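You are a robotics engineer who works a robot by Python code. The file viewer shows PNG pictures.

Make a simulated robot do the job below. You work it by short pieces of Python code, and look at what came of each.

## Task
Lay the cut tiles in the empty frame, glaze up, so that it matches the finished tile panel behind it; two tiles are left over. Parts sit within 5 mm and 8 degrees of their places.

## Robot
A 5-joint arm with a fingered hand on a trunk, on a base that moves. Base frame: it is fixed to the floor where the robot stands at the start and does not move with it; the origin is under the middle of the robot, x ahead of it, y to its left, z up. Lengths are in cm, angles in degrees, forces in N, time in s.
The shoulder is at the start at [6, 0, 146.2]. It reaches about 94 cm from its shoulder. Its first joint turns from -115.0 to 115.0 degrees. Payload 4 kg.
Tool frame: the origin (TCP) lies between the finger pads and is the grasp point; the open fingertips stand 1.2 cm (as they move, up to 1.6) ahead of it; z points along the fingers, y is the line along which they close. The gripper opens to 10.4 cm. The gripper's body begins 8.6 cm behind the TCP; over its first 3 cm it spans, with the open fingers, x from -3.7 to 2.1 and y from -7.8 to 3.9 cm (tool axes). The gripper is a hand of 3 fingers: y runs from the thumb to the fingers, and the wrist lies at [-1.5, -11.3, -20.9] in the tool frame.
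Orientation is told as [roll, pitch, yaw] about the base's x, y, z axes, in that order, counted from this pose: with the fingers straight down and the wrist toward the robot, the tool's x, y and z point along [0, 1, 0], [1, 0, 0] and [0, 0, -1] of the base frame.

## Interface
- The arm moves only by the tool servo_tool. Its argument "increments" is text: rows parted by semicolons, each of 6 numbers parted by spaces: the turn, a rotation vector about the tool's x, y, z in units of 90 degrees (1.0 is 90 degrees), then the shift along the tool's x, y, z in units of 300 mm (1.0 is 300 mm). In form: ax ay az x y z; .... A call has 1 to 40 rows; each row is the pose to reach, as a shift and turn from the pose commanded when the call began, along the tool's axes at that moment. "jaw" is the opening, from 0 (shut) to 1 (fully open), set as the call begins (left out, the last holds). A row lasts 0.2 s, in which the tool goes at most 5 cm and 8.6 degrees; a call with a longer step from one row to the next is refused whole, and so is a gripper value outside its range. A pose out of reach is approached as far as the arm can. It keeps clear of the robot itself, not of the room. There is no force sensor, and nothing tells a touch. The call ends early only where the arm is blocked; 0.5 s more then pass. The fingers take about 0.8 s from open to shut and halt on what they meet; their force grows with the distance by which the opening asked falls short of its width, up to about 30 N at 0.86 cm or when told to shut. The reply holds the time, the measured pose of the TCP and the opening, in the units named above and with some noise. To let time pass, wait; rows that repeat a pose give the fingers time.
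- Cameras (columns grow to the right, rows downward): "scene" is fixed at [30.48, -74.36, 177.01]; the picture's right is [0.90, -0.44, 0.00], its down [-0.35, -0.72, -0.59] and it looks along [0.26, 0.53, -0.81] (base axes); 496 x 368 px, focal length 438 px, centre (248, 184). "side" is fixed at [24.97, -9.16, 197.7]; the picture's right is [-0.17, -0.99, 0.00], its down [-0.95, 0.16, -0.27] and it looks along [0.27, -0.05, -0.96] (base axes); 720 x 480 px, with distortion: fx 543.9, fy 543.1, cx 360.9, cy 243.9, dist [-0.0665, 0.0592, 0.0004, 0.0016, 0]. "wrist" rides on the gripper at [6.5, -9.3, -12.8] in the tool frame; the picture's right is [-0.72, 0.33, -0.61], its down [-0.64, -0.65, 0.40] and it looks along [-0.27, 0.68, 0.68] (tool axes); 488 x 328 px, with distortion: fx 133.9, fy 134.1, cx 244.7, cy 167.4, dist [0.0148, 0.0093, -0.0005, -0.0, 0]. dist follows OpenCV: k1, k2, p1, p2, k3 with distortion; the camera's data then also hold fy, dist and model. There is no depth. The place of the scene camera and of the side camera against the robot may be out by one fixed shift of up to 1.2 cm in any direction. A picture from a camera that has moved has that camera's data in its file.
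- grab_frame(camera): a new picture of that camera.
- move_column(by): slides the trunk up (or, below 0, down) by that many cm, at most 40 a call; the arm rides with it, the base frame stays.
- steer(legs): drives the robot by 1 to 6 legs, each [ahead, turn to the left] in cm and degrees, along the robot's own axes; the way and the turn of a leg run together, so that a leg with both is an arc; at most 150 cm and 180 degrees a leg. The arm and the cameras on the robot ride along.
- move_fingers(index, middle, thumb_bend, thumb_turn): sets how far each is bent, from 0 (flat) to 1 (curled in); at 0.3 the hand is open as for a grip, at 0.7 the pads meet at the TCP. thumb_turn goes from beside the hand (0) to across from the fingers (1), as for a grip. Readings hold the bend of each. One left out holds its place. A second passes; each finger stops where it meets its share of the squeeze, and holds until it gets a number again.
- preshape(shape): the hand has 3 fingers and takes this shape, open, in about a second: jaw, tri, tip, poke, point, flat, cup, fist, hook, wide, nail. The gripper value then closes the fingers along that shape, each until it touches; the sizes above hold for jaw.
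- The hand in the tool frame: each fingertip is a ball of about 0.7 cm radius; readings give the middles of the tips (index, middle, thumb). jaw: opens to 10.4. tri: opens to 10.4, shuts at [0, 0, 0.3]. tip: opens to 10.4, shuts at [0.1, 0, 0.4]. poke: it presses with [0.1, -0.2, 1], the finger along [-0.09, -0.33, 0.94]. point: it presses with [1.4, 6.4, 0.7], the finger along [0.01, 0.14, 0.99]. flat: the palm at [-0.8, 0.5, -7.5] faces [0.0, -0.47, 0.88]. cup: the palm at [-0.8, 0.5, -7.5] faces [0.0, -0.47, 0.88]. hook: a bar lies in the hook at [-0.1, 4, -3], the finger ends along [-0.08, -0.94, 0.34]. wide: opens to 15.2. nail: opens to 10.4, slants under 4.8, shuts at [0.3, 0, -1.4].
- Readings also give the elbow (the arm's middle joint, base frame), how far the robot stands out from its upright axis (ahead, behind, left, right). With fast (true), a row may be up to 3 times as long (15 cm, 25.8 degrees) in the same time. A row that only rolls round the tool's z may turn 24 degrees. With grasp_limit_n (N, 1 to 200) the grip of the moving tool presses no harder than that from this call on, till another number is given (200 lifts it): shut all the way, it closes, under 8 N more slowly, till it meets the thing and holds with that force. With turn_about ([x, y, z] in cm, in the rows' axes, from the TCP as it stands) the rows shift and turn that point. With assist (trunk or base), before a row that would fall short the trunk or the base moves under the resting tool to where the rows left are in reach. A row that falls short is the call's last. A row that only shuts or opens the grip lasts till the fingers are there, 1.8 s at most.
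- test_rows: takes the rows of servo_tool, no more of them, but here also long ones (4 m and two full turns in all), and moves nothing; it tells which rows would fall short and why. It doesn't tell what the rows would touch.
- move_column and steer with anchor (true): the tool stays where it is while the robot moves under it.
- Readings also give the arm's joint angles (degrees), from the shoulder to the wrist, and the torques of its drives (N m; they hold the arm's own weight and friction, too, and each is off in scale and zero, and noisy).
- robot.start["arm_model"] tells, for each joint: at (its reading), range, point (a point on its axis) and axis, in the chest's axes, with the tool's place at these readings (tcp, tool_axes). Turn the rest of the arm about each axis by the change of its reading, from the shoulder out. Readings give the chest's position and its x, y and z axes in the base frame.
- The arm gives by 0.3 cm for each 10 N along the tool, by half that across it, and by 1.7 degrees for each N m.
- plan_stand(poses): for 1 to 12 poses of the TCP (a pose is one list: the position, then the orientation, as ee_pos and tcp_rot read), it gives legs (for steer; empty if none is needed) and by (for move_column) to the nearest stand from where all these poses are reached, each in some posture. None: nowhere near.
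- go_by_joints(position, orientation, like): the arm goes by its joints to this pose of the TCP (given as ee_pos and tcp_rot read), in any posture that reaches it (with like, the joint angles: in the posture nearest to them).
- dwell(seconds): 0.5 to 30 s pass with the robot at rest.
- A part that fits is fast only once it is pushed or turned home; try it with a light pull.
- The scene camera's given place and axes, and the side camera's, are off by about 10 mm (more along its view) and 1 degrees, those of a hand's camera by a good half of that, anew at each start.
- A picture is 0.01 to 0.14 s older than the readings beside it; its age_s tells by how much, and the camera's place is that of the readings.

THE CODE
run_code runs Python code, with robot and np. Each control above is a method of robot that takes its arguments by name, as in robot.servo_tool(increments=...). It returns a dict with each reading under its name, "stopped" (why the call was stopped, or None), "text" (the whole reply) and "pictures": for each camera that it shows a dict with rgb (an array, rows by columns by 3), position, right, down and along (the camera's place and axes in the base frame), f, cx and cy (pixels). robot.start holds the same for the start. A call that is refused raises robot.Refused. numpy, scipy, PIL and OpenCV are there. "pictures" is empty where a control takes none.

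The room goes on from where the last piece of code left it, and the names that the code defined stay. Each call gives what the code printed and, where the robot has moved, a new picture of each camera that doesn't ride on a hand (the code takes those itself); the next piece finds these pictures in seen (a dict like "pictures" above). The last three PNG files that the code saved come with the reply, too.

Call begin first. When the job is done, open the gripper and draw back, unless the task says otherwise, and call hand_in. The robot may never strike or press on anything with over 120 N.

Request:
begin()

```text
The code runs in /workdir/runs/start0.
time: 0.0
ee_pos: [18.66, -25.71, 102.2]
tcp_rot: [2.7, -27.7, -69.4]
finger_gap: 10.38
shape: jaw
bend: [0.3, 0.3, 0.3, 0.97]
fingertips: [[0.65, 5.81, 0.26], [-1.09, 5.97, 0.39], [0.01, -5.91, 0.2]]
joint angles: [67.0, 92.9, 0.0, 137.4, 0.0, -115.2, 2.6]
joint torques: [0.56, -13.11, -0.65, 4.24, -0.03, -0.92, 0.07]
elbow: [19.21, -31.15, 141.12]
trunk travel left (down, up): [-97.5, 1.5]
robot x, y, heading: [0.18, -0.19, -0.0]
stands out: [28.6, 28.6, 32.6, 39.3]
chest position: [-0.09, -0.02, 146.23]
chest axes: [[1.0, 0.0, 0.0], [0.0, 1.0, 0.0], [0.0, 0.0, 1.0]]
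at 0 s; pictures: scene, side
```

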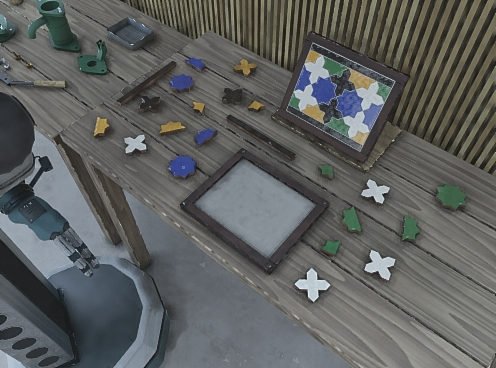

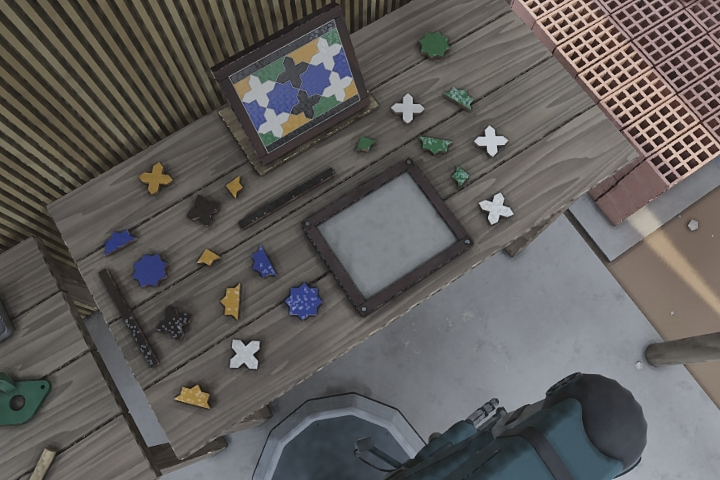

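```python
import cv2, json, time
from PIL import Image
s=robot.start
for k,v in s.items():
    if k!='pictures': print(k, v)
for k,p in s['pictures'].items():
    print(k, {a:(b if a!='rgb' else b.shape) for a,b in p.items()})
def save(name,img,scale=1,interp=cv2.INTER_CUBIC):
    if scale!=1: img=cv2.resize(img,None,fx=scale,fy=scale,interpolation=interp)
    Image.fromarray(np.ascontiguousarray(img)).save(name)
save('a.png',s['pictures']['side']['rgb'],2)
save('b.png',s['pictures']['scene']['rgb'],3)
save('c.png',s['pictures']['side']['rgb'][0:180,200:390],6)
```

```text
stopped None
text time: 0.0
ee_pos: [18.66, -25.71, 102.2]
tcp_rot: [2.7, -27.7, -69.4]
finger_gap: 10.38
shape: jaw
bend: [0.3, 0.3, 0.3, 0.97]
fingertips: [[0.65, 5.81, 0.26], [-1.09, 5.97, 0.39], [0.01, -5.91, 0.2]]
joint angles: [67.0, 92.9, 0.0, 137.4, 0.0, -115.2, 2.6]
joint torques: [0.56, -13.11, -0.65, 4.24, -0.03, -0.92, 0.07]
elbow: [19.21, -31.15, 141.12]
trunk travel left (down, up): [-97.5, 1.5]
robot x, y, heading: [0.18, -0.19, -0.0]
stands out: [28.6, 28.6, 32.6, 39.3]
chest position: [-0.09, -0.02, 146.23]
chest axes: [[1.0, 0.0, 0.0], [0.0, 1.0, 0.0], [0.0, 0.0, 1.0]]
time 0.0
ee_pos [18.66, -25.71, 102.2]
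tcp_rot [2.7, -27.7, -69.4]
finger_gap 10.38
shape jaw
bend [0.3, 0.3, 0.3, 0.97]
fingertips [[0.65, 5.81, 0.26], [-1.09, 5.97, 0.39], [0.01, -5.91, 0.2]]
joint angles [67.0, 92.9, 0.0, 137.4, 0.0, -115.2, 2.6]
joint torques [0.56, -13.11, -0.65, 4.24, -0.03, -0.92, 0.07]
elbow [19.21, -31.15, 141.12]
trunk travel left (down, up) [-97.5, 1.5]
robot x, y, heading [0.18, -0.19, -0.0]
stands out [28.6, 28.6, 32.6, 39.3]
chest position [-0.09, -0.02, 146.23]
chest axes [[1.0, 0.0, 0.0], [0.0, 1.0, 0.0], [0.0, 0.0, 1.0]]
arm_model {'at': [67.04, 92.94, 0.0, 137.43, 0.0, -115.17, 2.64], 'range': [[-112.0, 112.0], [-18.0, 155.0], [0.0, 0.0], [2.0, 147.0], [0.0, 0.0], [-115.0, 115.0], [-172.0, 172.0]], 'point': [[6.0, 0.0, -9.99], [6.0, 0.01, 0.01], [9.97, -9.36, -0.52], [19.14, -31.03, -5.47], [16.66, -25.17, -15.58], [9.42, -8.07, -30.96], [11.89, -13.9, -33.94]], 'axis': [[0.0, 0.0, -1.0], [0.9208, 0.39, 0.0], [0.0, 0.0, 0.0], [0.9208, 0.39, 0.0], [0.0, 0.0, 0.0], [0.9208, 0.39, 0.0], [0.3529, -0.8331, -0.4259]], 'slides': [False, False, False, False, False, False, False], 'tcp': [18.69, -25.67, -44.11], 'tool_axes': [[0.9275, 0.3715, 0.0417], [0.3109, -0.8286, 0.4655], [0.2075, -0.4188, -0.884]]}
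scene {'position': array([ 30.48, -74.36, 177.01]), 'right': array([ 0.8981, -0.4398,  0.    ]), 'down': array([-0.3545, -0.7237, -0.5921]), 'along': array([ 0.2604,  0.5317, -0.8059]), 'f': 438.1, 'cx': 248.0, 'cy': 184.0, 'age_s': 0.079, 'rgb': (368, 496, 3)}
wrist {'position': array([ 19.14, -10.24, 109.28]), 'right': array([-0.6924, -0.2811,  0.6646]), 'down': array([-0.714 ,  0.1339, -0.6872]), 'along': array([ 0.1042, -0.9503, -0.2934]), 'f': 133.9, 'cx': 244.7, 'cy': 167.4, 'fy': 134.1, 'dist': array([ 0.0148,  0.0093, -0.0005, -0.    ,  0.    ]), 'model': 'radial', 'age_s': 0.043, 'rgb': (328, 488, 3)}
side {'position': array([ 24.97,  -9.16, 197.7 ]), 'right': array([-0.1651, -0.9863,  0.    ]), 'down': array([-0.9488,  0.1588, -0.2731]), 'along': array([ 0.2694, -0.0451, -0.962 ]), 'f': 543.9, 'cx': 360.9, 'cy': 243.9, 'fy': 543.1, 'dist': array([-0.0665,  0.0592,  0.0004,  0.0016,  0.    ]), 'model': 'radial', 'age_s': 0.065, 'rgb': (480, 720, 3)}
at 0 s; pictures: a.png, b.png, c.png
```

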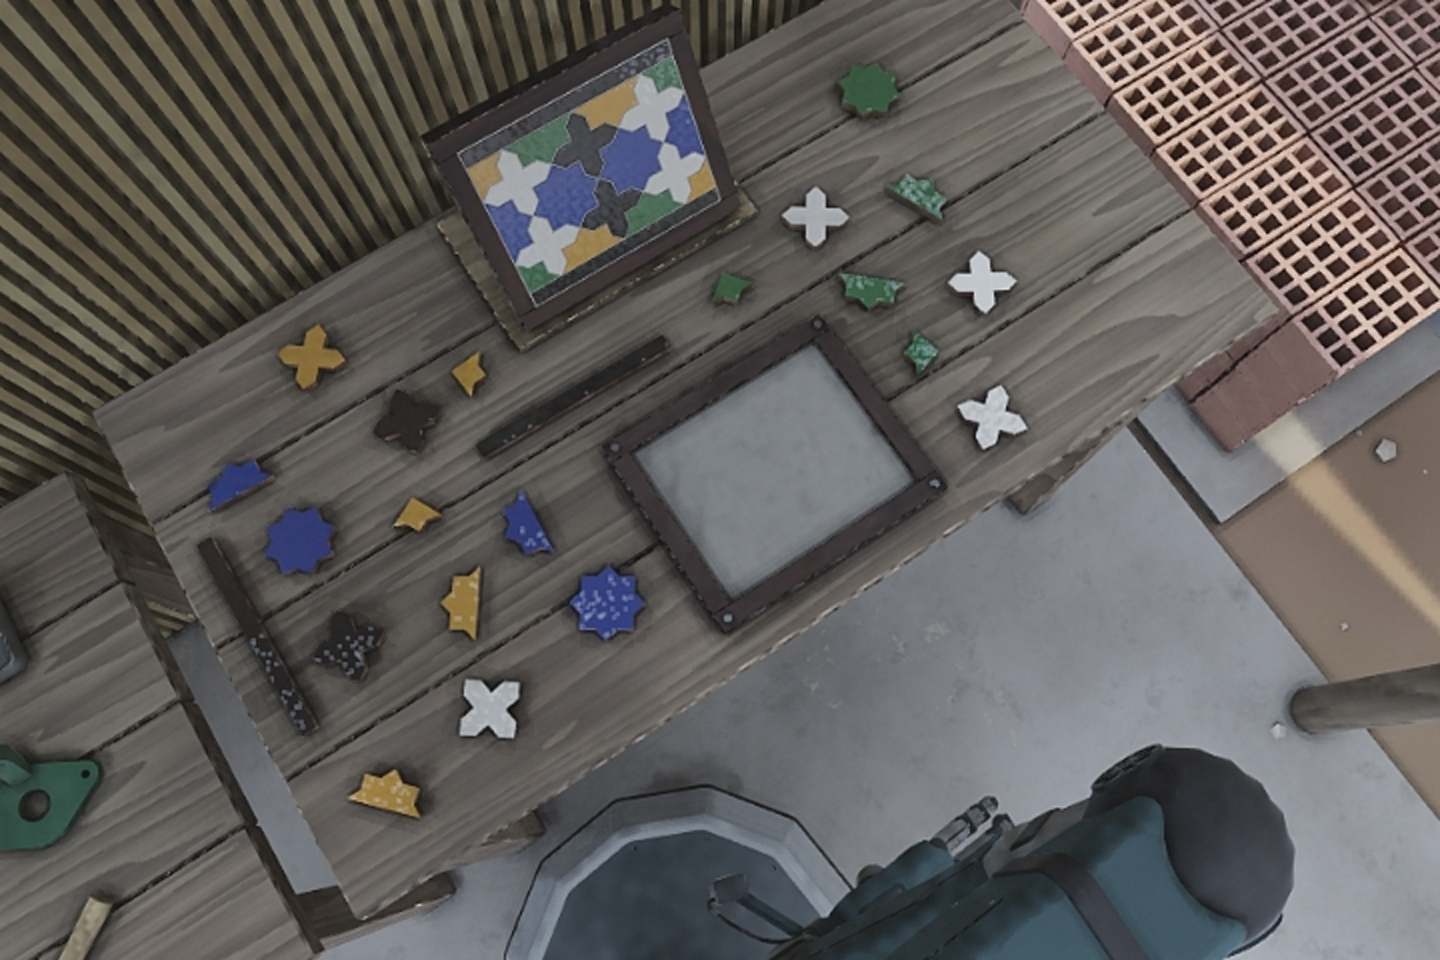

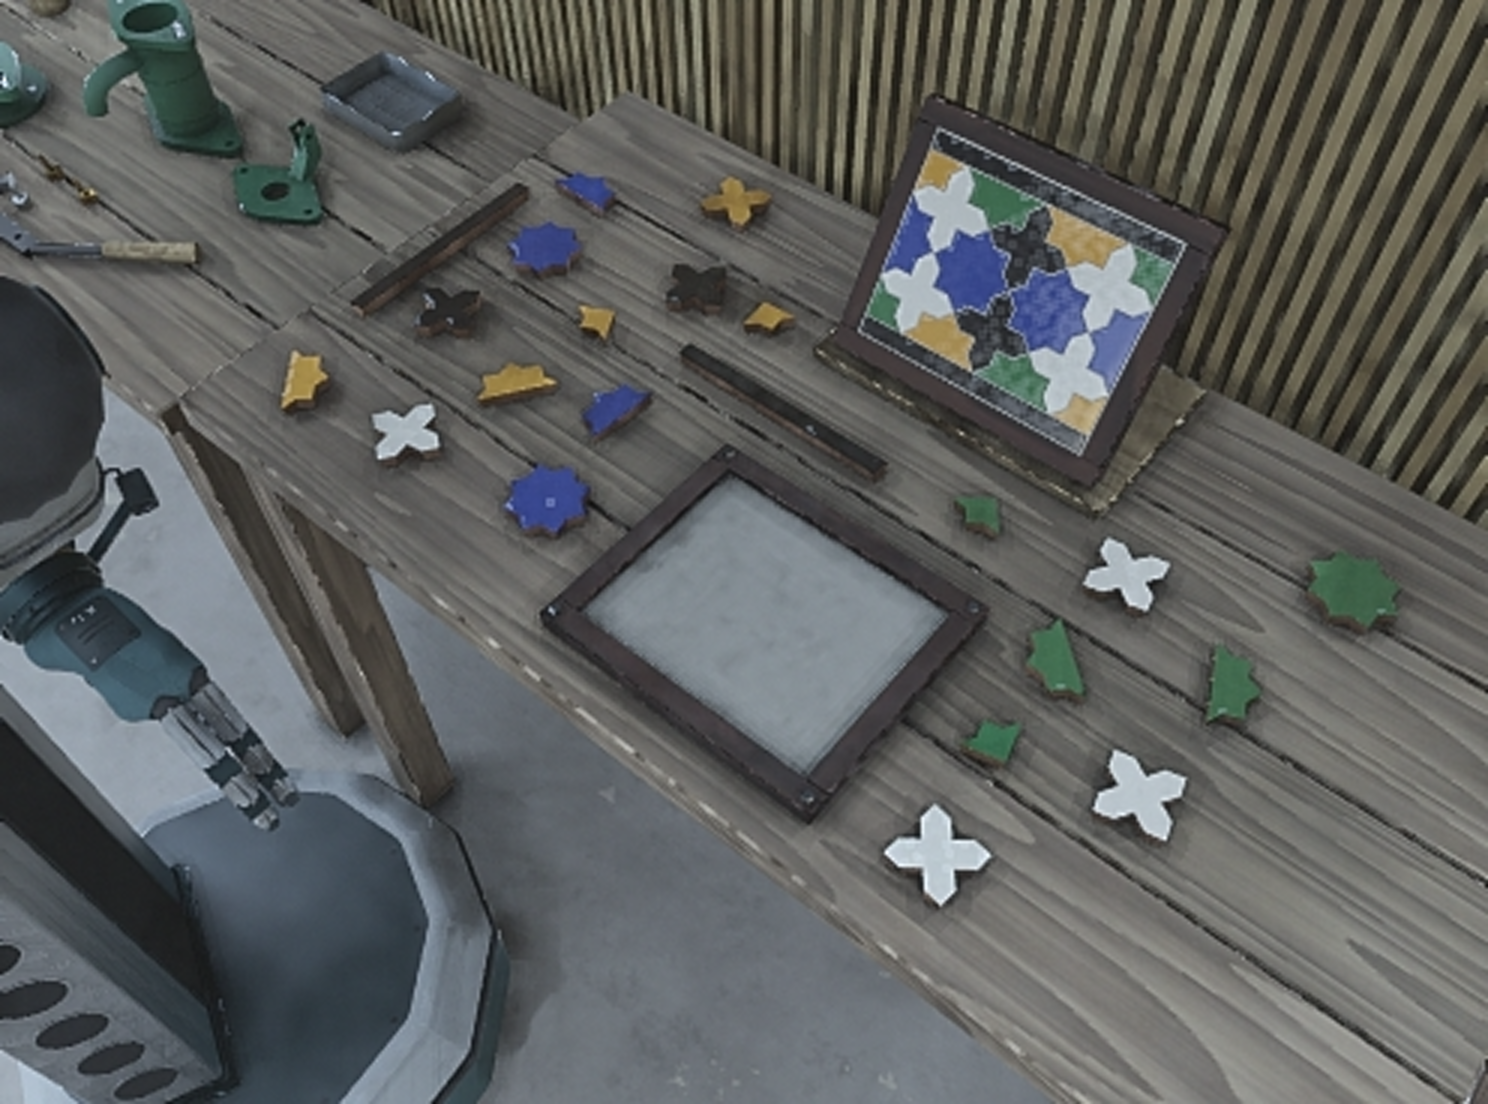

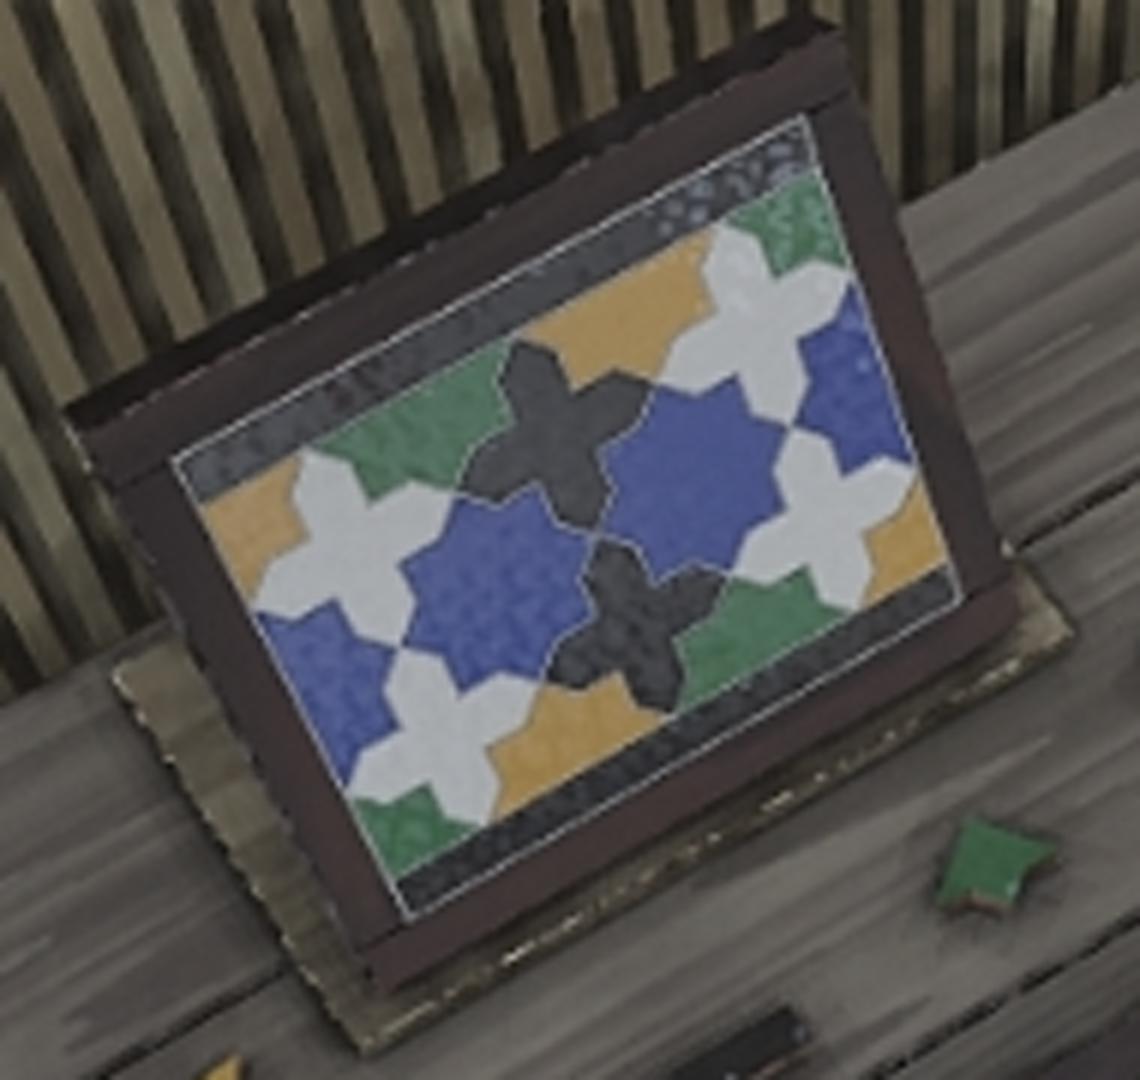

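```python
import os
from scipy.spatial.transform import Rotation as Rot
from scipy.optimize import least_squares
def camK(p):
    return np.array([[p['f'],0,p['cx']],[0,p.get('fy',p['f']),p['cy']],[0,0,1.]]), np.array(p.get('dist',np.zeros(5)),float)
def camR(p): 
    R=np.array([p['right'],p['down'],p['along']],float)
    U,_,Vt=np.linalg.svd(R); return U@Vt
def proj(p,X):
    X=np.asarray(X,float); sh=X.shape[:-1]
    Y=(X.reshape(-1,3)-p['position'])@camR(p).T
    K,d=camK(p)
    x=Y[:,0]/Y[:,2]; y=Y[:,1]/Y[:,2]; r2=x*x+y*y
    k=1+d[0]*r2+d[1]*r2*r2+d[4]*r2**3
    xd=x*k+2*d[2]*x*y+d[3]*(r2+2*x*x); yd=y*k+d[2]*(r2+2*y*y)+2*d[3]*x*y
    return np.stack([K[0,0]*xd+K[0,2],K[1,1]*yd+K[1,2]],-1).reshape(sh+(2,))
def ray(p,uv):
    uv=np.asarray(uv,float); K,d=camK(p)
    n=cv2.undistortPointsIter(uv.reshape(-1,1,2),K,d,None,None,(cv2.TERM_CRITERIA_COUNT|cv2.TERM_CRITERIA_EPS,50,1e-9)).reshape(-1,2)
    v=np.c_[n,np.ones(len(n))]@camR(p)
    v/=np.linalg.norm(v,axis=1)[:,None]
    return v.reshape(uv.shape[:-1]+(3,))
def onz(p,uv,z):
    v=ray(p,uv); t=(z-p['position'][2])/v[...,2]
    return p['position']+v*t[...,None]
def tri(obs):
    A=np.zeros((3,3)); b=np.zeros(3)
    for p,uv in obs:
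        v=ray(p,uv); M=np.eye(3)-np.outer(v,v); A+=M; b+=M@p['position']
    X=np.linalg.solve(A,b)
    return X,[np.round(proj(p,X)-np.array(uv),1) for p,uv in obs]
S0=s['pictures']['side']; C0=s['pictures']['scene']
pairs={'fTL':((615,448),(729,453)),'fTR':((818,324),(973,608)),'fBR':((936,484),(808,799)),'fBL':((728,618),(552,610)),
'wx1':((490,708),(406,431)),'wx2':((992,417),(937,855)),'wx3':((982,282),(1140,795)),'wx4':((815,216),(1127,574)),'gs':((868,89),(1353,591)),'ox':((311,356),(736,201)),'bs':((300,539),(544,248)),'bs2':((607,602),(547,498))}
for k,(a,b) in pairs.items():
    X,e=tri([(S0,(np.array(a)+.5)/2-.5),(C0,(np.array(b)+.5)/3-.5)])
    print(k,X.round(1),e)
save('a.png',s['pictures']['wrist']['rgb'],2)
```

```text
fTL [63.  -3.7 86.1] [array([-0.3, -2. ]), array([-1.4,  0.8])]
fTR [ 73.7 -28.1  86.5] [array([-0.2, -2.2]), array([-1.7,  1. ])]
fBR [ 53.5 -37.1  85.9] [array([-0.4, -2.4]), array([-2. ,  1.1])]
fBL [ 42.6 -12.7  86.1] [array([-0.2, -1.1]), array([-0.8,  0.4])]
wx1 [37.7 12.9 84.9] [array([-0.3, -1.6]), array([-1.1,  0.5])]
wx2 [ 60.1 -45.1  85.3] [array([-0.3, -2.3]), array([-2. ,  1.1])]
wx3 [ 76.3 -47.8  85.5] [array([-0.1, -2.7]), array([-2.4,  1.3])]
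wx4 [ 87.6 -30.5  85.7] [array([-0.1, -2.5]), array([-2. ,  1.2])]
gs [103.8 -40.2  85.5] [array([ 0.1, -2.5]), array([-2.1,  1.2])]
ox [79.6 28.7 85.4] [array([-0.2, -1.1]), array([-0.7,  0.4])]
bs [58.6 31.3 84.9] [array([-0.1, -0.7]), array([-0.4,  0.2])]
bs2 [46.6 -0.5 85.1] [array([-0.3, -1.6]), array([-1.1,  0.6])]
at 0 s; pictures: a.png
```

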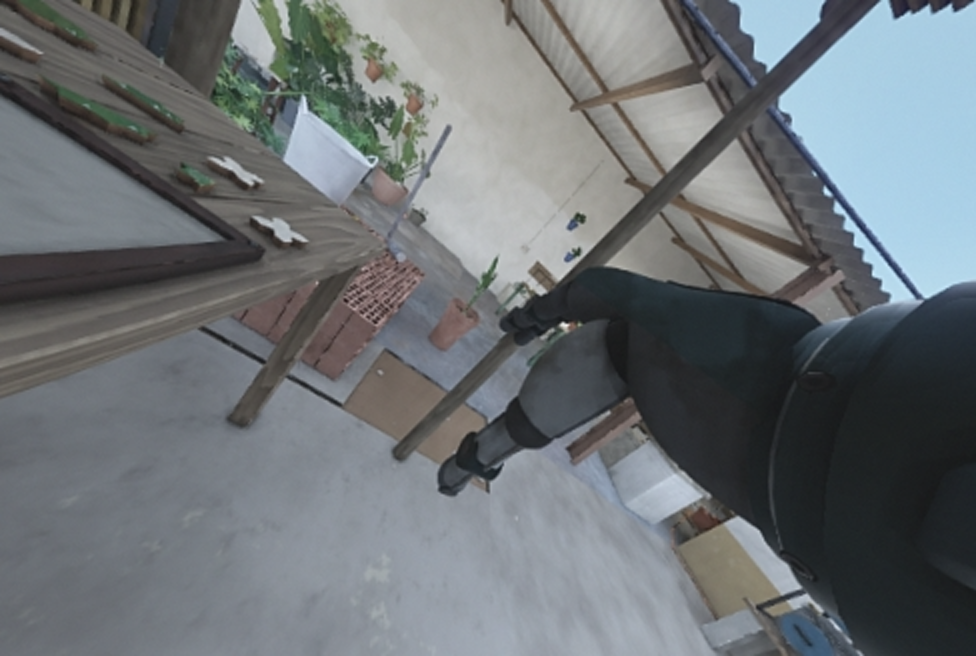

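```python
r=robot.grab_frame(camera='side'); print(r.keys()); print(r['text'])
def grab(cam,n=1):
    ims=[]
    for i in range(n):
        r=robot.grab_frame(camera=cam); p=dict(r['pictures'][cam]); ims.append(p['rgb'].astype(np.float32))
    p['f32']=np.mean(ims,0); p['rgb']=np.clip(p['f32']+.5,0,255).astype(np.uint8); p['r']={k:v for k,v in r.items() if k!='pictures'}
    p['sd']=np.std(ims,0).mean()
    return p
t=time.time(); S1=grab('side',6); C1=grab('scene',6); print(time.time()-t,S1['sd'],C1['sd'],S1['position'],C1['position'],C1['r']['time'])
def ortho(p,c,ang,w,h,z,ppc,key='rgb'):
    # picture up = direction ang (deg), centre c
    a=np.radians(ang); up=np.array([np.cos(a),np.sin(a)]); rt=np.array([np.sin(a),-np.cos(a)])
    W=int(w*ppc);H=int(h*ppc)
    u,v=np.meshgrid((np.arange(W)-W/2+.5)/ppc,-(np.arange(H)-H/2+.5)/ppc)
    X=np.zeros((H,W,3)); X[...,:2]=np.array(c[:2])+u[...,None]*rt+v[...,None]*up; X[...,2]=z
    uv=proj(p,X).astype(np.float32)
    return cv2.remap(p[key],uv[...,0],uv[...,1],cv2.INTER_CUBIC)
save('a.png',ortho(S1,[68,-12],24,120,70,85.4,13))
save('b.png',ortho(C1,[68,-12],24,120,70,85.4,13))
```

```text
dict_keys(['stopped', 'text', 'taken', 'pictures'])
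taken
Traceback (most recent call last):
  File "code3", line 10, in <module>
    t=time.time(); S1=grab('side',6); C1=grab('scene',6); print(time.time()-t,S1['sd'],C1['sd'],S1['position'],C1['position'],C1['r']['time'])
                                                                                                                              ~~~~~~~^^^^^^^^
KeyError: 'time'
at 0 s; pictures: none, as the robot has not moved
```

```python
print(S1['sd'],C1['sd'],S1['position'],C1['position'],C1['r'])
def ortho(p,c,ang,w,h,z,ppc,key='rgb'):
    a=np.radians(ang); up=np.array([np.cos(a),np.sin(a)]); rt=np.array([np.sin(a),-np.cos(a)])
    W=int(w*ppc);H=int(h*ppc)
    u,v=np.meshgrid((np.arange(W)-W/2+.5)/ppc,-(np.arange(H)-H/2+.5)/ppc)
    X=np.zeros((H,W,3)); X[...,:2]=np.array(c[:2])+u[...,None]*rt+v[...,None]*up; X[...,2]=z
    uv=proj(p,X).astype(np.float32)
    return cv2.remap(p[key],uv[...,0],uv[...,1],cv2.INTER_CUBIC)
save('a.png',ortho(S1,[68,-12],24,120,70,85.4,13))
save('b.png',ortho(C1,[68,-12],24,120,70,85.4,13))
t=time.time(); S1=grab('side',6); print(time.time()-t)
print(os.cpu_count())
```

```text
0.66366416 0.68229324 [ 24.97  -9.16 197.7 ] [ 30.48 -74.36 177.01] {'stopped': None, 'text': 'taken', 'taken': ''}
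7.600373983383179
2
at 0 s; pictures: a.png, b.png
```

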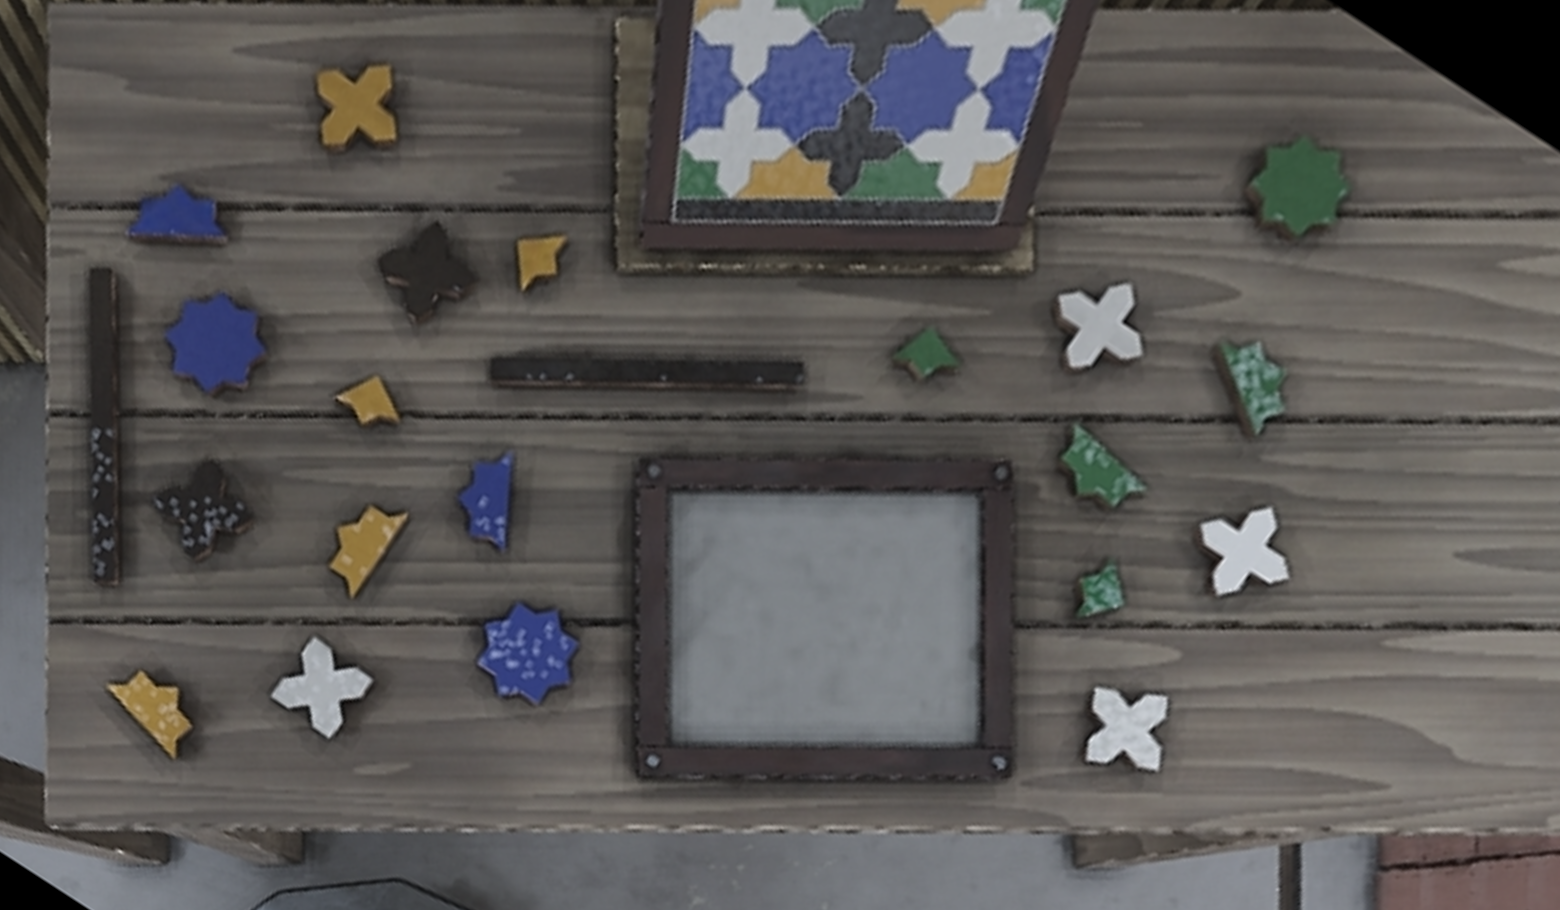

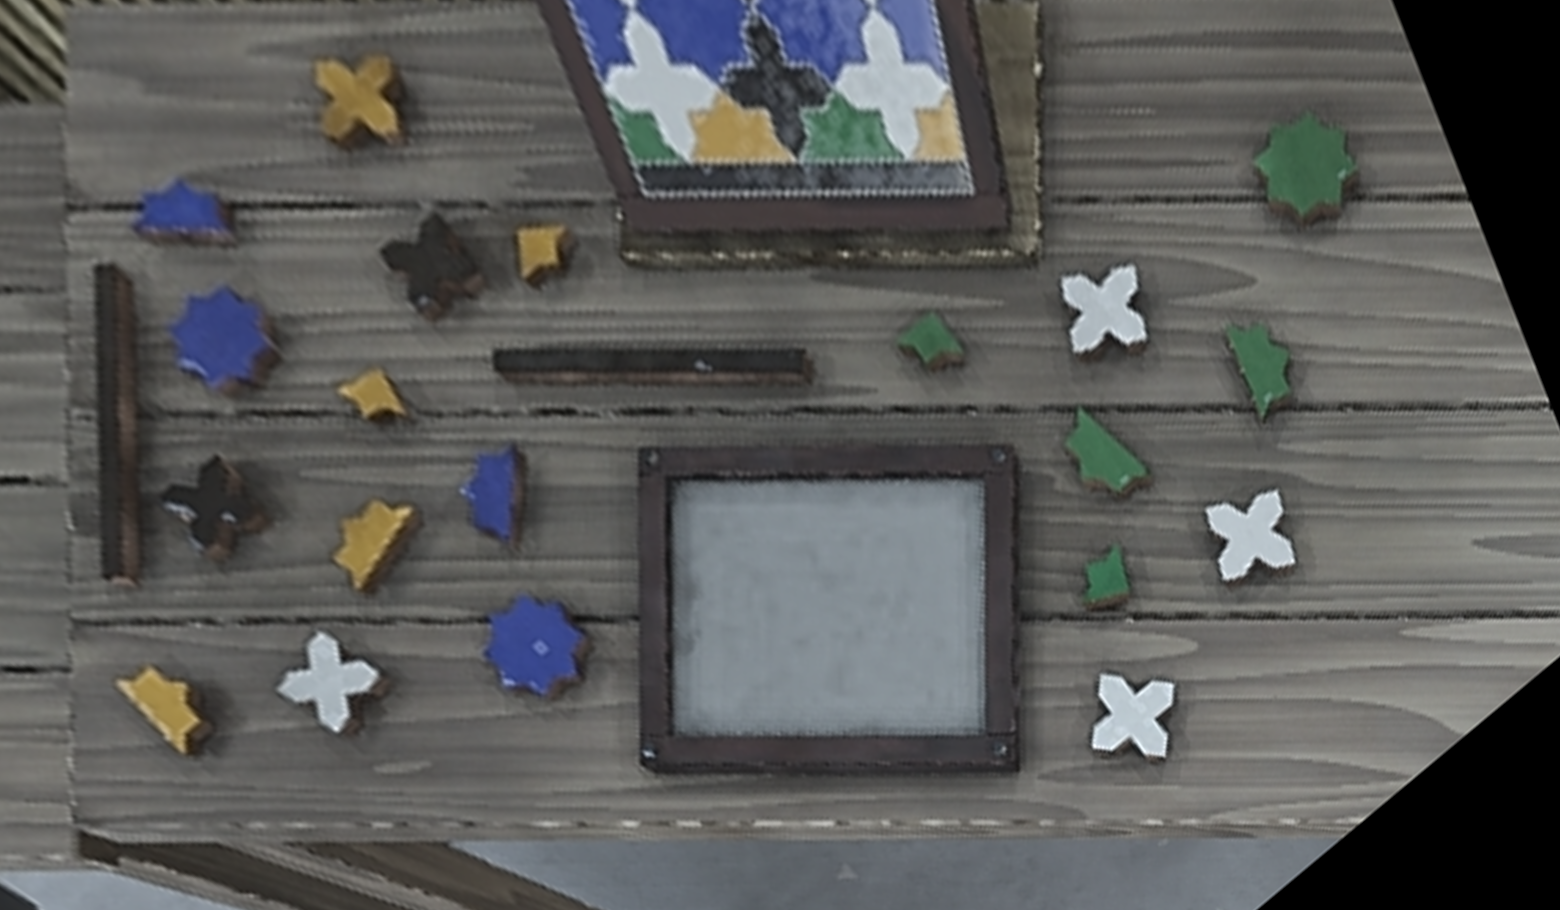

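```python
R0=np.array([[0,1,0],[1,0,0],[0,0,-1.]]).T
def rpy2R(a): return Rot.from_euler('xyz',a,degrees=True).as_matrix()@R0
def R2rpy(R): return Rot.from_matrix(R@R0.T).as_euler('xyz',degrees=True)
print(rpy2R(s['tcp_rot']).T.round(3))
AM=s['arm_model']; JI=[0,1,3,5,6]
def fk(q,full=False):
    R=np.eye(3); t=np.zeros(3); pts=[]
    for j in JI:
        ax=np.array(AM['axis'][j]); ax=ax/np.linalg.norm(ax); p=np.array(AM['point'][j])
        pts.append(R@p+t)
        Rj=Rot.from_rotvec(ax*np.radians(q[j]-AM['at'][j])).as_matrix()
        t=R@(p-Rj@p)+t; R=R@Rj
    T=np.array(AM['tool_axes']).T; U,_,Vt=np.linalg.svd(T); T=U@Vt
    if full: return R@np.array(AM['tcp'])+t, R@T, pts
    return R@np.array(AM['tcp'])+t, R@T
for q in ([0,0,0,0,0,0,0],[0,90,0,0,0,0,0],[0,90,0,90,0,0,0],[0,90,0,0,0,0,90]):
    p,R,pts=fk(q,True); print(q,p.round(2),R.T.round(3).tolist(),np.round(pts,1).tolist())
p,R,pts=fk(AM['at'],True)
print('axis in tool',R.T@np.array(AM['axis'][6]),'wrist',R.T@(pts[3]-p),R.T@(pts[4]-p))
print([m for m in dir(robot) if not m.startswith('_')])
```

```text
[[ 0.927  0.372  0.042]
 [ 0.312 -0.829  0.465]
 [ 0.207 -0.418 -0.884]]
[0, 0, 0, 0, 0, 0, 0] [ 9.54  1.51 92.95] [[0.0, 1.0, 0.0], [-0.799, 0.0, 0.602], [0.602, -0.0, 0.799]] [[6.0, 0.0, -10.0], [6.0, 0.0, 0.0], [9.7, -0.0, 34.0], [6.0, 0.0, 69.4], [6.0, 0.0, 76.4]]
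[0, 90, 0, 0, 0, 0, 0] [98.93  1.5  -3.54] [[0.0, 1.0, 0.0], [0.602, -0.0, 0.799], [0.799, -0.0, -0.602]] [[6.0, 0.0, -10.0], [6.0, 0.0, 0.0], [39.9, -0.0, -3.7], [75.4, -0.0, -0.0], [82.4, -0.0, -0.0]]
[0, 90, 0, 90, 0, 0, 0] [ 40.13   1.51 -62.73] [[0.0, 1.0, -0.0], [0.799, -0.0, -0.602], [-0.602, 0.0, -0.799]] [[6.0, 0.0, -10.0], [6.0, 0.0, 0.0], [39.9, -0.0, -3.7], [43.7, -0.0, -39.2], [43.7, -0.0, -46.2]]
[0, 90, 0, 0, 0, 0, 90] [98.93  3.52  1.5 ] [[0.0, -0.0, 1.0], [0.602, -0.799, -0.0], [0.799, 0.602, -0.0]] [[6.0, 0.0, -10.0], [6.0, 0.0, 0.0], [39.9, -0.0, -3.7], [75.4, -0.0, -0.0], [82.4, -0.0, -0.0]]
axis in tool [7.05638449e-05 6.01777827e-01 7.98654037e-01] wrist [ -1.51137282 -11.34424569 -20.91982892] [ -1.51047138  -7.13269764 -15.33117414]
['Refused', 'start']
at 0 s; pictures: none, as the robot has not moved
```

```python
A_T=np.array([0,0.60178,0.79865]); W_T=np.array([-1.511,-11.344,-20.92])
ST={'r':s}
LOG=[]
def upd(r):
    if 'ee_pos' in r:
        ST['r']=r; LOG.append({k:v for k,v in r.items() if k not in('pictures','text')})
    if r.get('stopped'): print('STOPPED:',r['stopped'])
    return r
def pose(r=None):
    r=r or ST['r']; return np.array(r['ee_pos'],float), rpy2R(r['tcp_rot'])
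def shoulder(r=None):
    r=r or ST['r']; return np.array(r['chest position'],float)+6*np.array(r['chest axes'][0],float)
def Rz(a): return Rot.from_euler('z',a,degrees=True).as_matrix()
def wrap(a,m=360): return (a+m/2)%m-m/2
def feasR(p,sh=None,Rl=None,flip=False):
    # Rl: tool orientation up to a turn about the vertical
    sh=shoulder() if sh is None else sh
    Rl=R0 if Rl is None else Rl
    a=Rl@A_T; w=Rl@W_T; a0=np.degrees(np.arctan2(a[1],a[0]))+(180 if flip else 0)
    R1=Rz(-a0)@Rl; w=R1@W_T
    d=np.array(p[:2])-sh[:2]; r=np.hypot(*d)
    psi=np.degrees(np.arctan2(d[1],d[0])+np.arcsin(w[1]/r))
    return Rz(psi)@R1
def show(r=None):
    r=r or ST['r']; print({k:r[k] for k in('time','ee_pos','tcp_rot','finger_gap','joint angles','robot x, y, heading','chest position')})
p=np.array([52,-18,106.]); R=feasR(p); print(R2rpy(R))
t=time.time()
r=upd(robot.go_by_joints(position=p.tolist(),orientation=R2rpy(R).tolist())); print(r['text'],time.time()-t)
W=grab('wrist'); save('a.png',W['rgb'],2)
```

```text
[  0.           0.         -23.06126869]
time: 2.3
ee_pos: [51.99, -18.11, 106.04]
tcp_rot: [-0.2, 0.1, -23.0]
finger_gap: 10.36
shape: jaw
bend: [0.3, 0.3, 0.3, 0.97]
fingertips: [[0.65, 5.81, 0.26], [-1.09, 5.97, 0.39], [0.01, -5.91, 0.2]]
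joint angles: [23.2, 56.6, 0.0, 116.9, 0.0, -30.4, -0.3]
joint torques: [-0.05, -18.46, -0.71, -2.57, -0.02, -0.74, 0.09]
elbow: [33.59, -11.88, 161.63]
trunk travel left (down, up): [-97.5, 1.5]
robot x, y, heading: [0.18, -0.19, -0.0]
stands out: [58.9, 28.6, 32.6, 32.6]
chest position: [-0.09, -0.03, 146.23]
chest axes: [[1.0, 0.0, 0.0], [0.0, 1.0, 0.0002], [0.0, -0.0002, 1.0]] 1.818204641342163
at 2 s; pictures: scene, side, a.png
```

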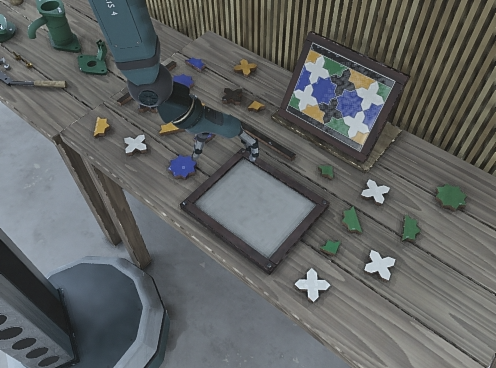

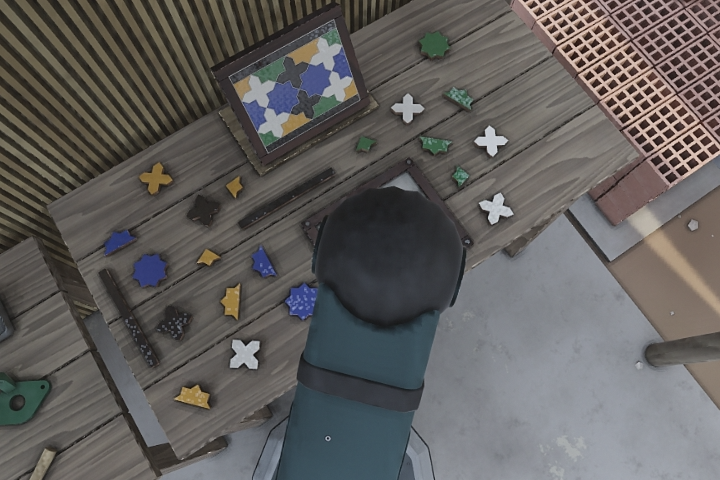

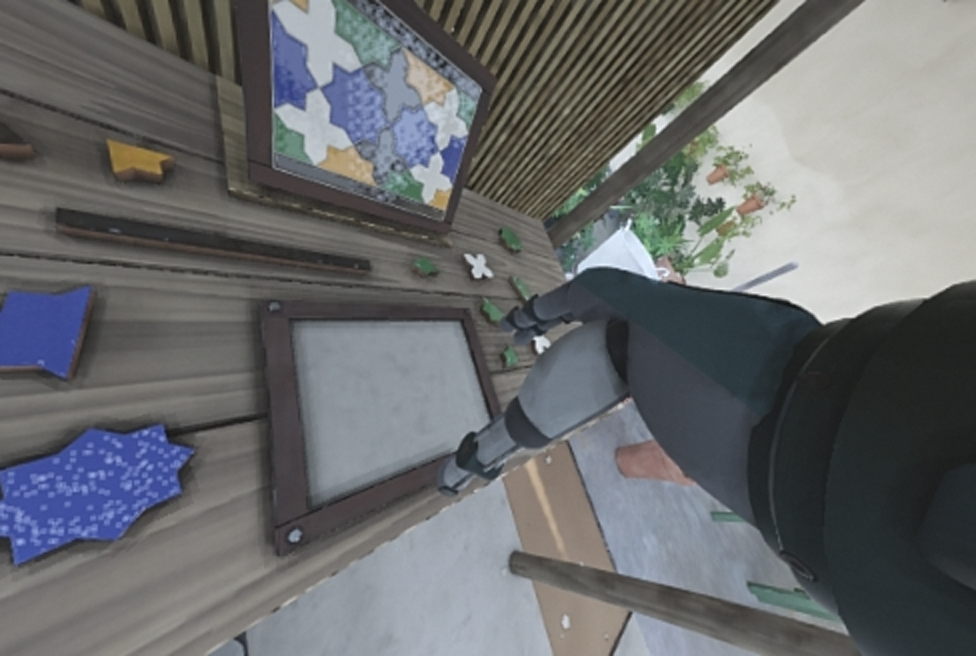

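```python
L=[]
for i in range(8):
    r=upd(robot.dwell(seconds=0.5)); L.append(r['ee_pos']+r['tcp_rot']+r['robot x, y, heading']+r['chest position']+r['joint angles'])
L=np.array(L); print(L.mean(0).round(3)); print(L.std(0).round(3))
def hold(jaw,n=2,**kw):
    return upd(robot.servo_tool(increments=';'.join(['0 0 0 0 0 0']*n),jaw=float(jaw),**kw))
ims=[]
for shp in ['jaw','tri','tip','nail']:
    r=upd(robot.preshape(shape=shp))
    for j in [1,0.8,0.6,0.5,0.4,0.3,0.2,0.1,0.0]:
        r=hold(j); print(shp,j,r['finger_gap'],r['bend'],r['fingertips'],r['time'])
        if j in(0.6,0.3):
            W=grab('wrist'); ims.append(W['rgb'][110:270,190:350])
print(r['text'],r['pictures'].keys())
save('a.png',np.vstack([np.hstack(ims[0::2]),np.hstack(ims[1::2])]),2.5)
```

```text
[ 5.19110e+01 -1.79800e+01  1.05959e+02 -2.00000e-01  1.00000e-01
 -2.30000e+01  1.80000e-01 -1.90000e-01  0.00000e+00 -8.00000e-02
 -1.10000e-02  1.46230e+02  2.31870e+01  5.66000e+01  0.00000e+00
  1.16938e+02  0.00000e+00 -3.05000e+01 -2.00000e-01]
[0.003 0.    0.003 0.    0.    0.    0.    0.    0.    0.    0.003 0.
 0.033 0.    0.    0.048 0.    0.    0.   ]
jaw 1 10.36 [0.3, 0.3, 0.3, 0.97] [[0.65, 5.81, 0.26], [-1.09, 5.97, 0.39], [0.01, -5.91, 0.2]] 7.7
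jaw 0.8 8.23 [0.38, 0.38, 0.39, 0.98] [[0.66, 4.83, 0.36], [-1.02, 4.82, 0.41], [-0.02, -4.87, 0.29]] 9.4
jaw 0.6 6.15 [0.46, 0.46, 0.47, 0.99] [[0.59, 3.76, 0.38], [-1.16, 3.81, 0.39], [-0.04, -3.86, 0.27]] 10.8
jaw 0.5 5.16 [0.5, 0.5, 0.5, 1.0] [[0.64, 3.3, 0.38], [-1.04, 3.25, 0.41], [-0.01, -3.43, 0.26]] 12.0
jaw 0.4 3.94 [0.54, 0.54, 0.55, 1.0] [[0.63, 2.73, 0.43], [-1.13, 2.8, 0.41], [0.06, -2.83, 0.3]] 13.0
jaw 0.3 2.95 [0.59, 0.59, 0.59, 1.0] [[0.59, 2.05, 0.37], [-1.12, 2.29, 0.44], [-0.03, -2.06, 0.19]] 14.1
jaw 0.2 2.1 [0.64, 0.62, 0.62, 1.0] [[0.61, 1.63, 0.39], [-0.97, 1.77, 0.4], [0.02, -1.62, 0.24]] 15.0
jaw 0.1 0.99 [0.66, 0.65, 0.66, 1.0] [[0.58, 1.18, 0.36], [-1.09, 1.32, 0.39], [0.01, -1.31, 0.28]] 16.1
jaw 0.0 0.0 [0.7, 0.72, 0.7, 1.0] [[0.28, 0.47, 0.3], [-0.98, 0.04, 0.32], [-0.09, -0.29, 0.17]] 17.2
tri 1 10.13 [0.31, 0.3, 0.33, 0.97] [[0.89, 5.91, 0.29], [-0.94, 5.89, 0.4], [-0.04, -5.83, 0.19]] 18.7
tri 0.8 8.22 [0.38, 0.38, 0.38, 0.98] [[0.88, 4.85, 0.43], [-0.9, 4.96, 0.34], [-0.08, -5.03, 0.26]] 19.6
tri 0.6 6.18 [0.46, 0.46, 0.46, 1.0] [[0.95, 3.8, 0.41], [-0.9, 3.78, 0.37], [0.0, -3.82, 0.26]] 20.9
tri 0.5 5.07 [0.5, 0.51, 0.51, 1.0] [[0.88, 3.38, 0.43], [-0.88, 3.17, 0.41], [-0.05, -3.33, 0.37]] 21.9
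tri 0.4 4.14 [0.54, 0.54, 0.53, 1.0] [[0.91, 2.74, 0.42], [-0.88, 2.75, 0.36], [0.05, -2.81, 0.28]] 23.0
tri 0.3 2.91 [0.58, 0.58, 0.59, 1.0] [[0.81, 2.21, 0.39], [-0.9, 2.17, 0.47], [0.05, -2.34, 0.27]] 24.2
tri 0.2 2.01 [0.63, 0.62, 0.62, 1.0] [[0.86, 1.59, 0.44], [-0.92, 1.69, 0.37], [0.01, -1.73, 0.16]] 25.5
tri 0.1 0.98 [0.66, 0.67, 0.66, 1.0] [[0.91, 1.2, 0.38], [-0.92, 0.99, 0.36], [0.04, -1.09, 0.18]] 26.8
tri 0.0 0.0 [0.71, 0.71, 0.7, 1.0] [[0.9, 0.29, 0.4], [-0.78, 0.19, 0.36], [0.0, -0.19, 0.19]] 27.9
tip 1 9.28 [0.31, 0.93, 0.34, 0.98] [[0.12, 5.76, 0.24], [-0.91, -0.41, -4.6], [0.01, -5.87, 0.17]] 29.4
tip 0.8 8.12 [0.38, 0.93, 0.39, 0.99] [[0.0, 4.94, 0.37], [-0.91, -0.41, -4.6], [0.03, -5.09, 0.3]] 30.9
tip 0.6 6.47 [0.46, 0.93, 0.45, 1.0] [[-0.02, 3.69, 0.51], [-0.91, -0.41, -4.6], [0.01, -3.92, 0.26]] 32.1
tip 0.5 5.04 [0.5, 0.93, 0.5, 1.0] [[0.02, 3.34, 0.33], [-0.91, -0.41, -4.6], [0.03, -3.32, 0.35]] 33.5
tip 0.4 3.98 [0.54, 0.93, 0.55, 1.0] [[0.03, 2.81, 0.39], [-0.91, -0.41, -4.6], [0.03, -2.83, 0.28]] 34.5
tip 0.3 3.12 [0.58, 0.93, 0.59, 1.0] [[0.01, 2.33, 0.37], [-0.91, -0.41, -4.6], [0.0, -2.26, 0.31]] 35.4
tip 0.2 1.73 [0.62, 0.93, 0.63, 1.0] [[0.08, 1.66, 0.36], [-0.91, -0.41, -4.6], [-0.02, -1.73, 0.38]] 36.5
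tip 0.1 1.21 [0.67, 0.93, 0.65, 1.0] [[0.08, 1.08, 0.39], [-0.91, -0.41, -4.6], [-0.05, -1.3, 0.25]] 37.7
tip 0.0 0.0 [0.71, 0.95, 0.72, 1.0] [[0.15, 0.3, 0.34], [-0.86, -0.33, -5.12], [-0.27, -0.24, 0.18]] 38.8
nail 1 9.6 [0.31, 0.93, 0.34, 0.99] [[-0.02, 5.71, 0.28], [-0.87, -0.49, -4.78], [-0.05, -5.92, 0.29]] 40.3
nail 0.8 8.94 [0.37, 0.93, 0.38, 0.99] [[0.0, 4.62, 0.66], [-0.87, -0.49, -4.78], [0.0, -4.9, 0.27]] 42.2
nail 0.6 6.18 [0.49, 0.93, 0.38, 1.0] [[0.04, 3.86, -0.4], [-0.87, -0.49, -4.78], [-0.14, -3.84, -0.38]] 43.6
nail 0.5 5.31 [0.57, 0.94, 0.38, 1.0] [[0.0, 3.19, -0.95], [-0.94, -0.42, -4.79], [0.03, -3.27, -1.14]] 44.8
nail 0.4 4.22 [0.63, 0.93, 0.4, 1.0] [[0.14, 2.82, -1.42], [-0.94, -0.42, -4.79], [0.11, -2.88, -1.4]] 45.6
nail 0.3 3.17 [0.7, 0.93, 0.5, 1.0] [[0.18, 2.32, -1.36], [-0.94, -0.42, -4.79], [0.18, -2.31, -1.47]] 46.9
nail 0.2 2.05 [0.72, 0.93, 0.5, 1.0] [[0.3, 1.71, -1.36], [-0.94, -0.42, -4.79], [0.21, -1.73, -1.52]] 48.1
nail 0.1 1.09 [0.74, 0.93, 0.5, 1.0] [[0.2, 1.24, -1.33], [-0.94, -0.42, -4.79], [0.35, -1.29, -1.52]] 49.4
nail 0.0 0.0 [0.77, 0.96, 0.5, 1.0] [[0.46, 0.23, -1.46], [-0.86, -0.41, -5.12], [0.3, -0.77, -1.52]] 50.7
time: 50.7
ee_pos: [51.91, -17.98, 105.96]
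tcp_rot: [-0.2, 0.1, -23.0]
finger_gap: 0.0
shape: nail
bend: [0.77, 0.96, 0.5, 1.0]
fingertips: [[0.46, 0.23, -1.46], [-0.86, -0.41, -5.12], [0.3, -0.77, -1.52]]
joint angles: [23.2, 56.6, 0.0, 116.9, 0.0, -30.5, -0.2]
joint torques: [0.53, -18.08, -0.68, -2.43, -0.05, -0.62, 0.08]
elbow: [33.71, -11.98, 161.87]
joints allow a turn about the tool's z of: [0.0, 0.0]
trunk travel left (down, up): [-97.5, 1.5]
robot x, y, heading: [0.18, -0.19, -0.0]
stands out: [56.9, 28.6, 32.6, 32.6]
chest position: [-0.08, -0.01, 146.23]
chest axes: [[1.0, 0.0, 0.0], [0.0, 1.0, 0.0], [0.0, 0.0, 1.0]] dict_keys([])
at 51 s; pictures: scene, side, a.png
```

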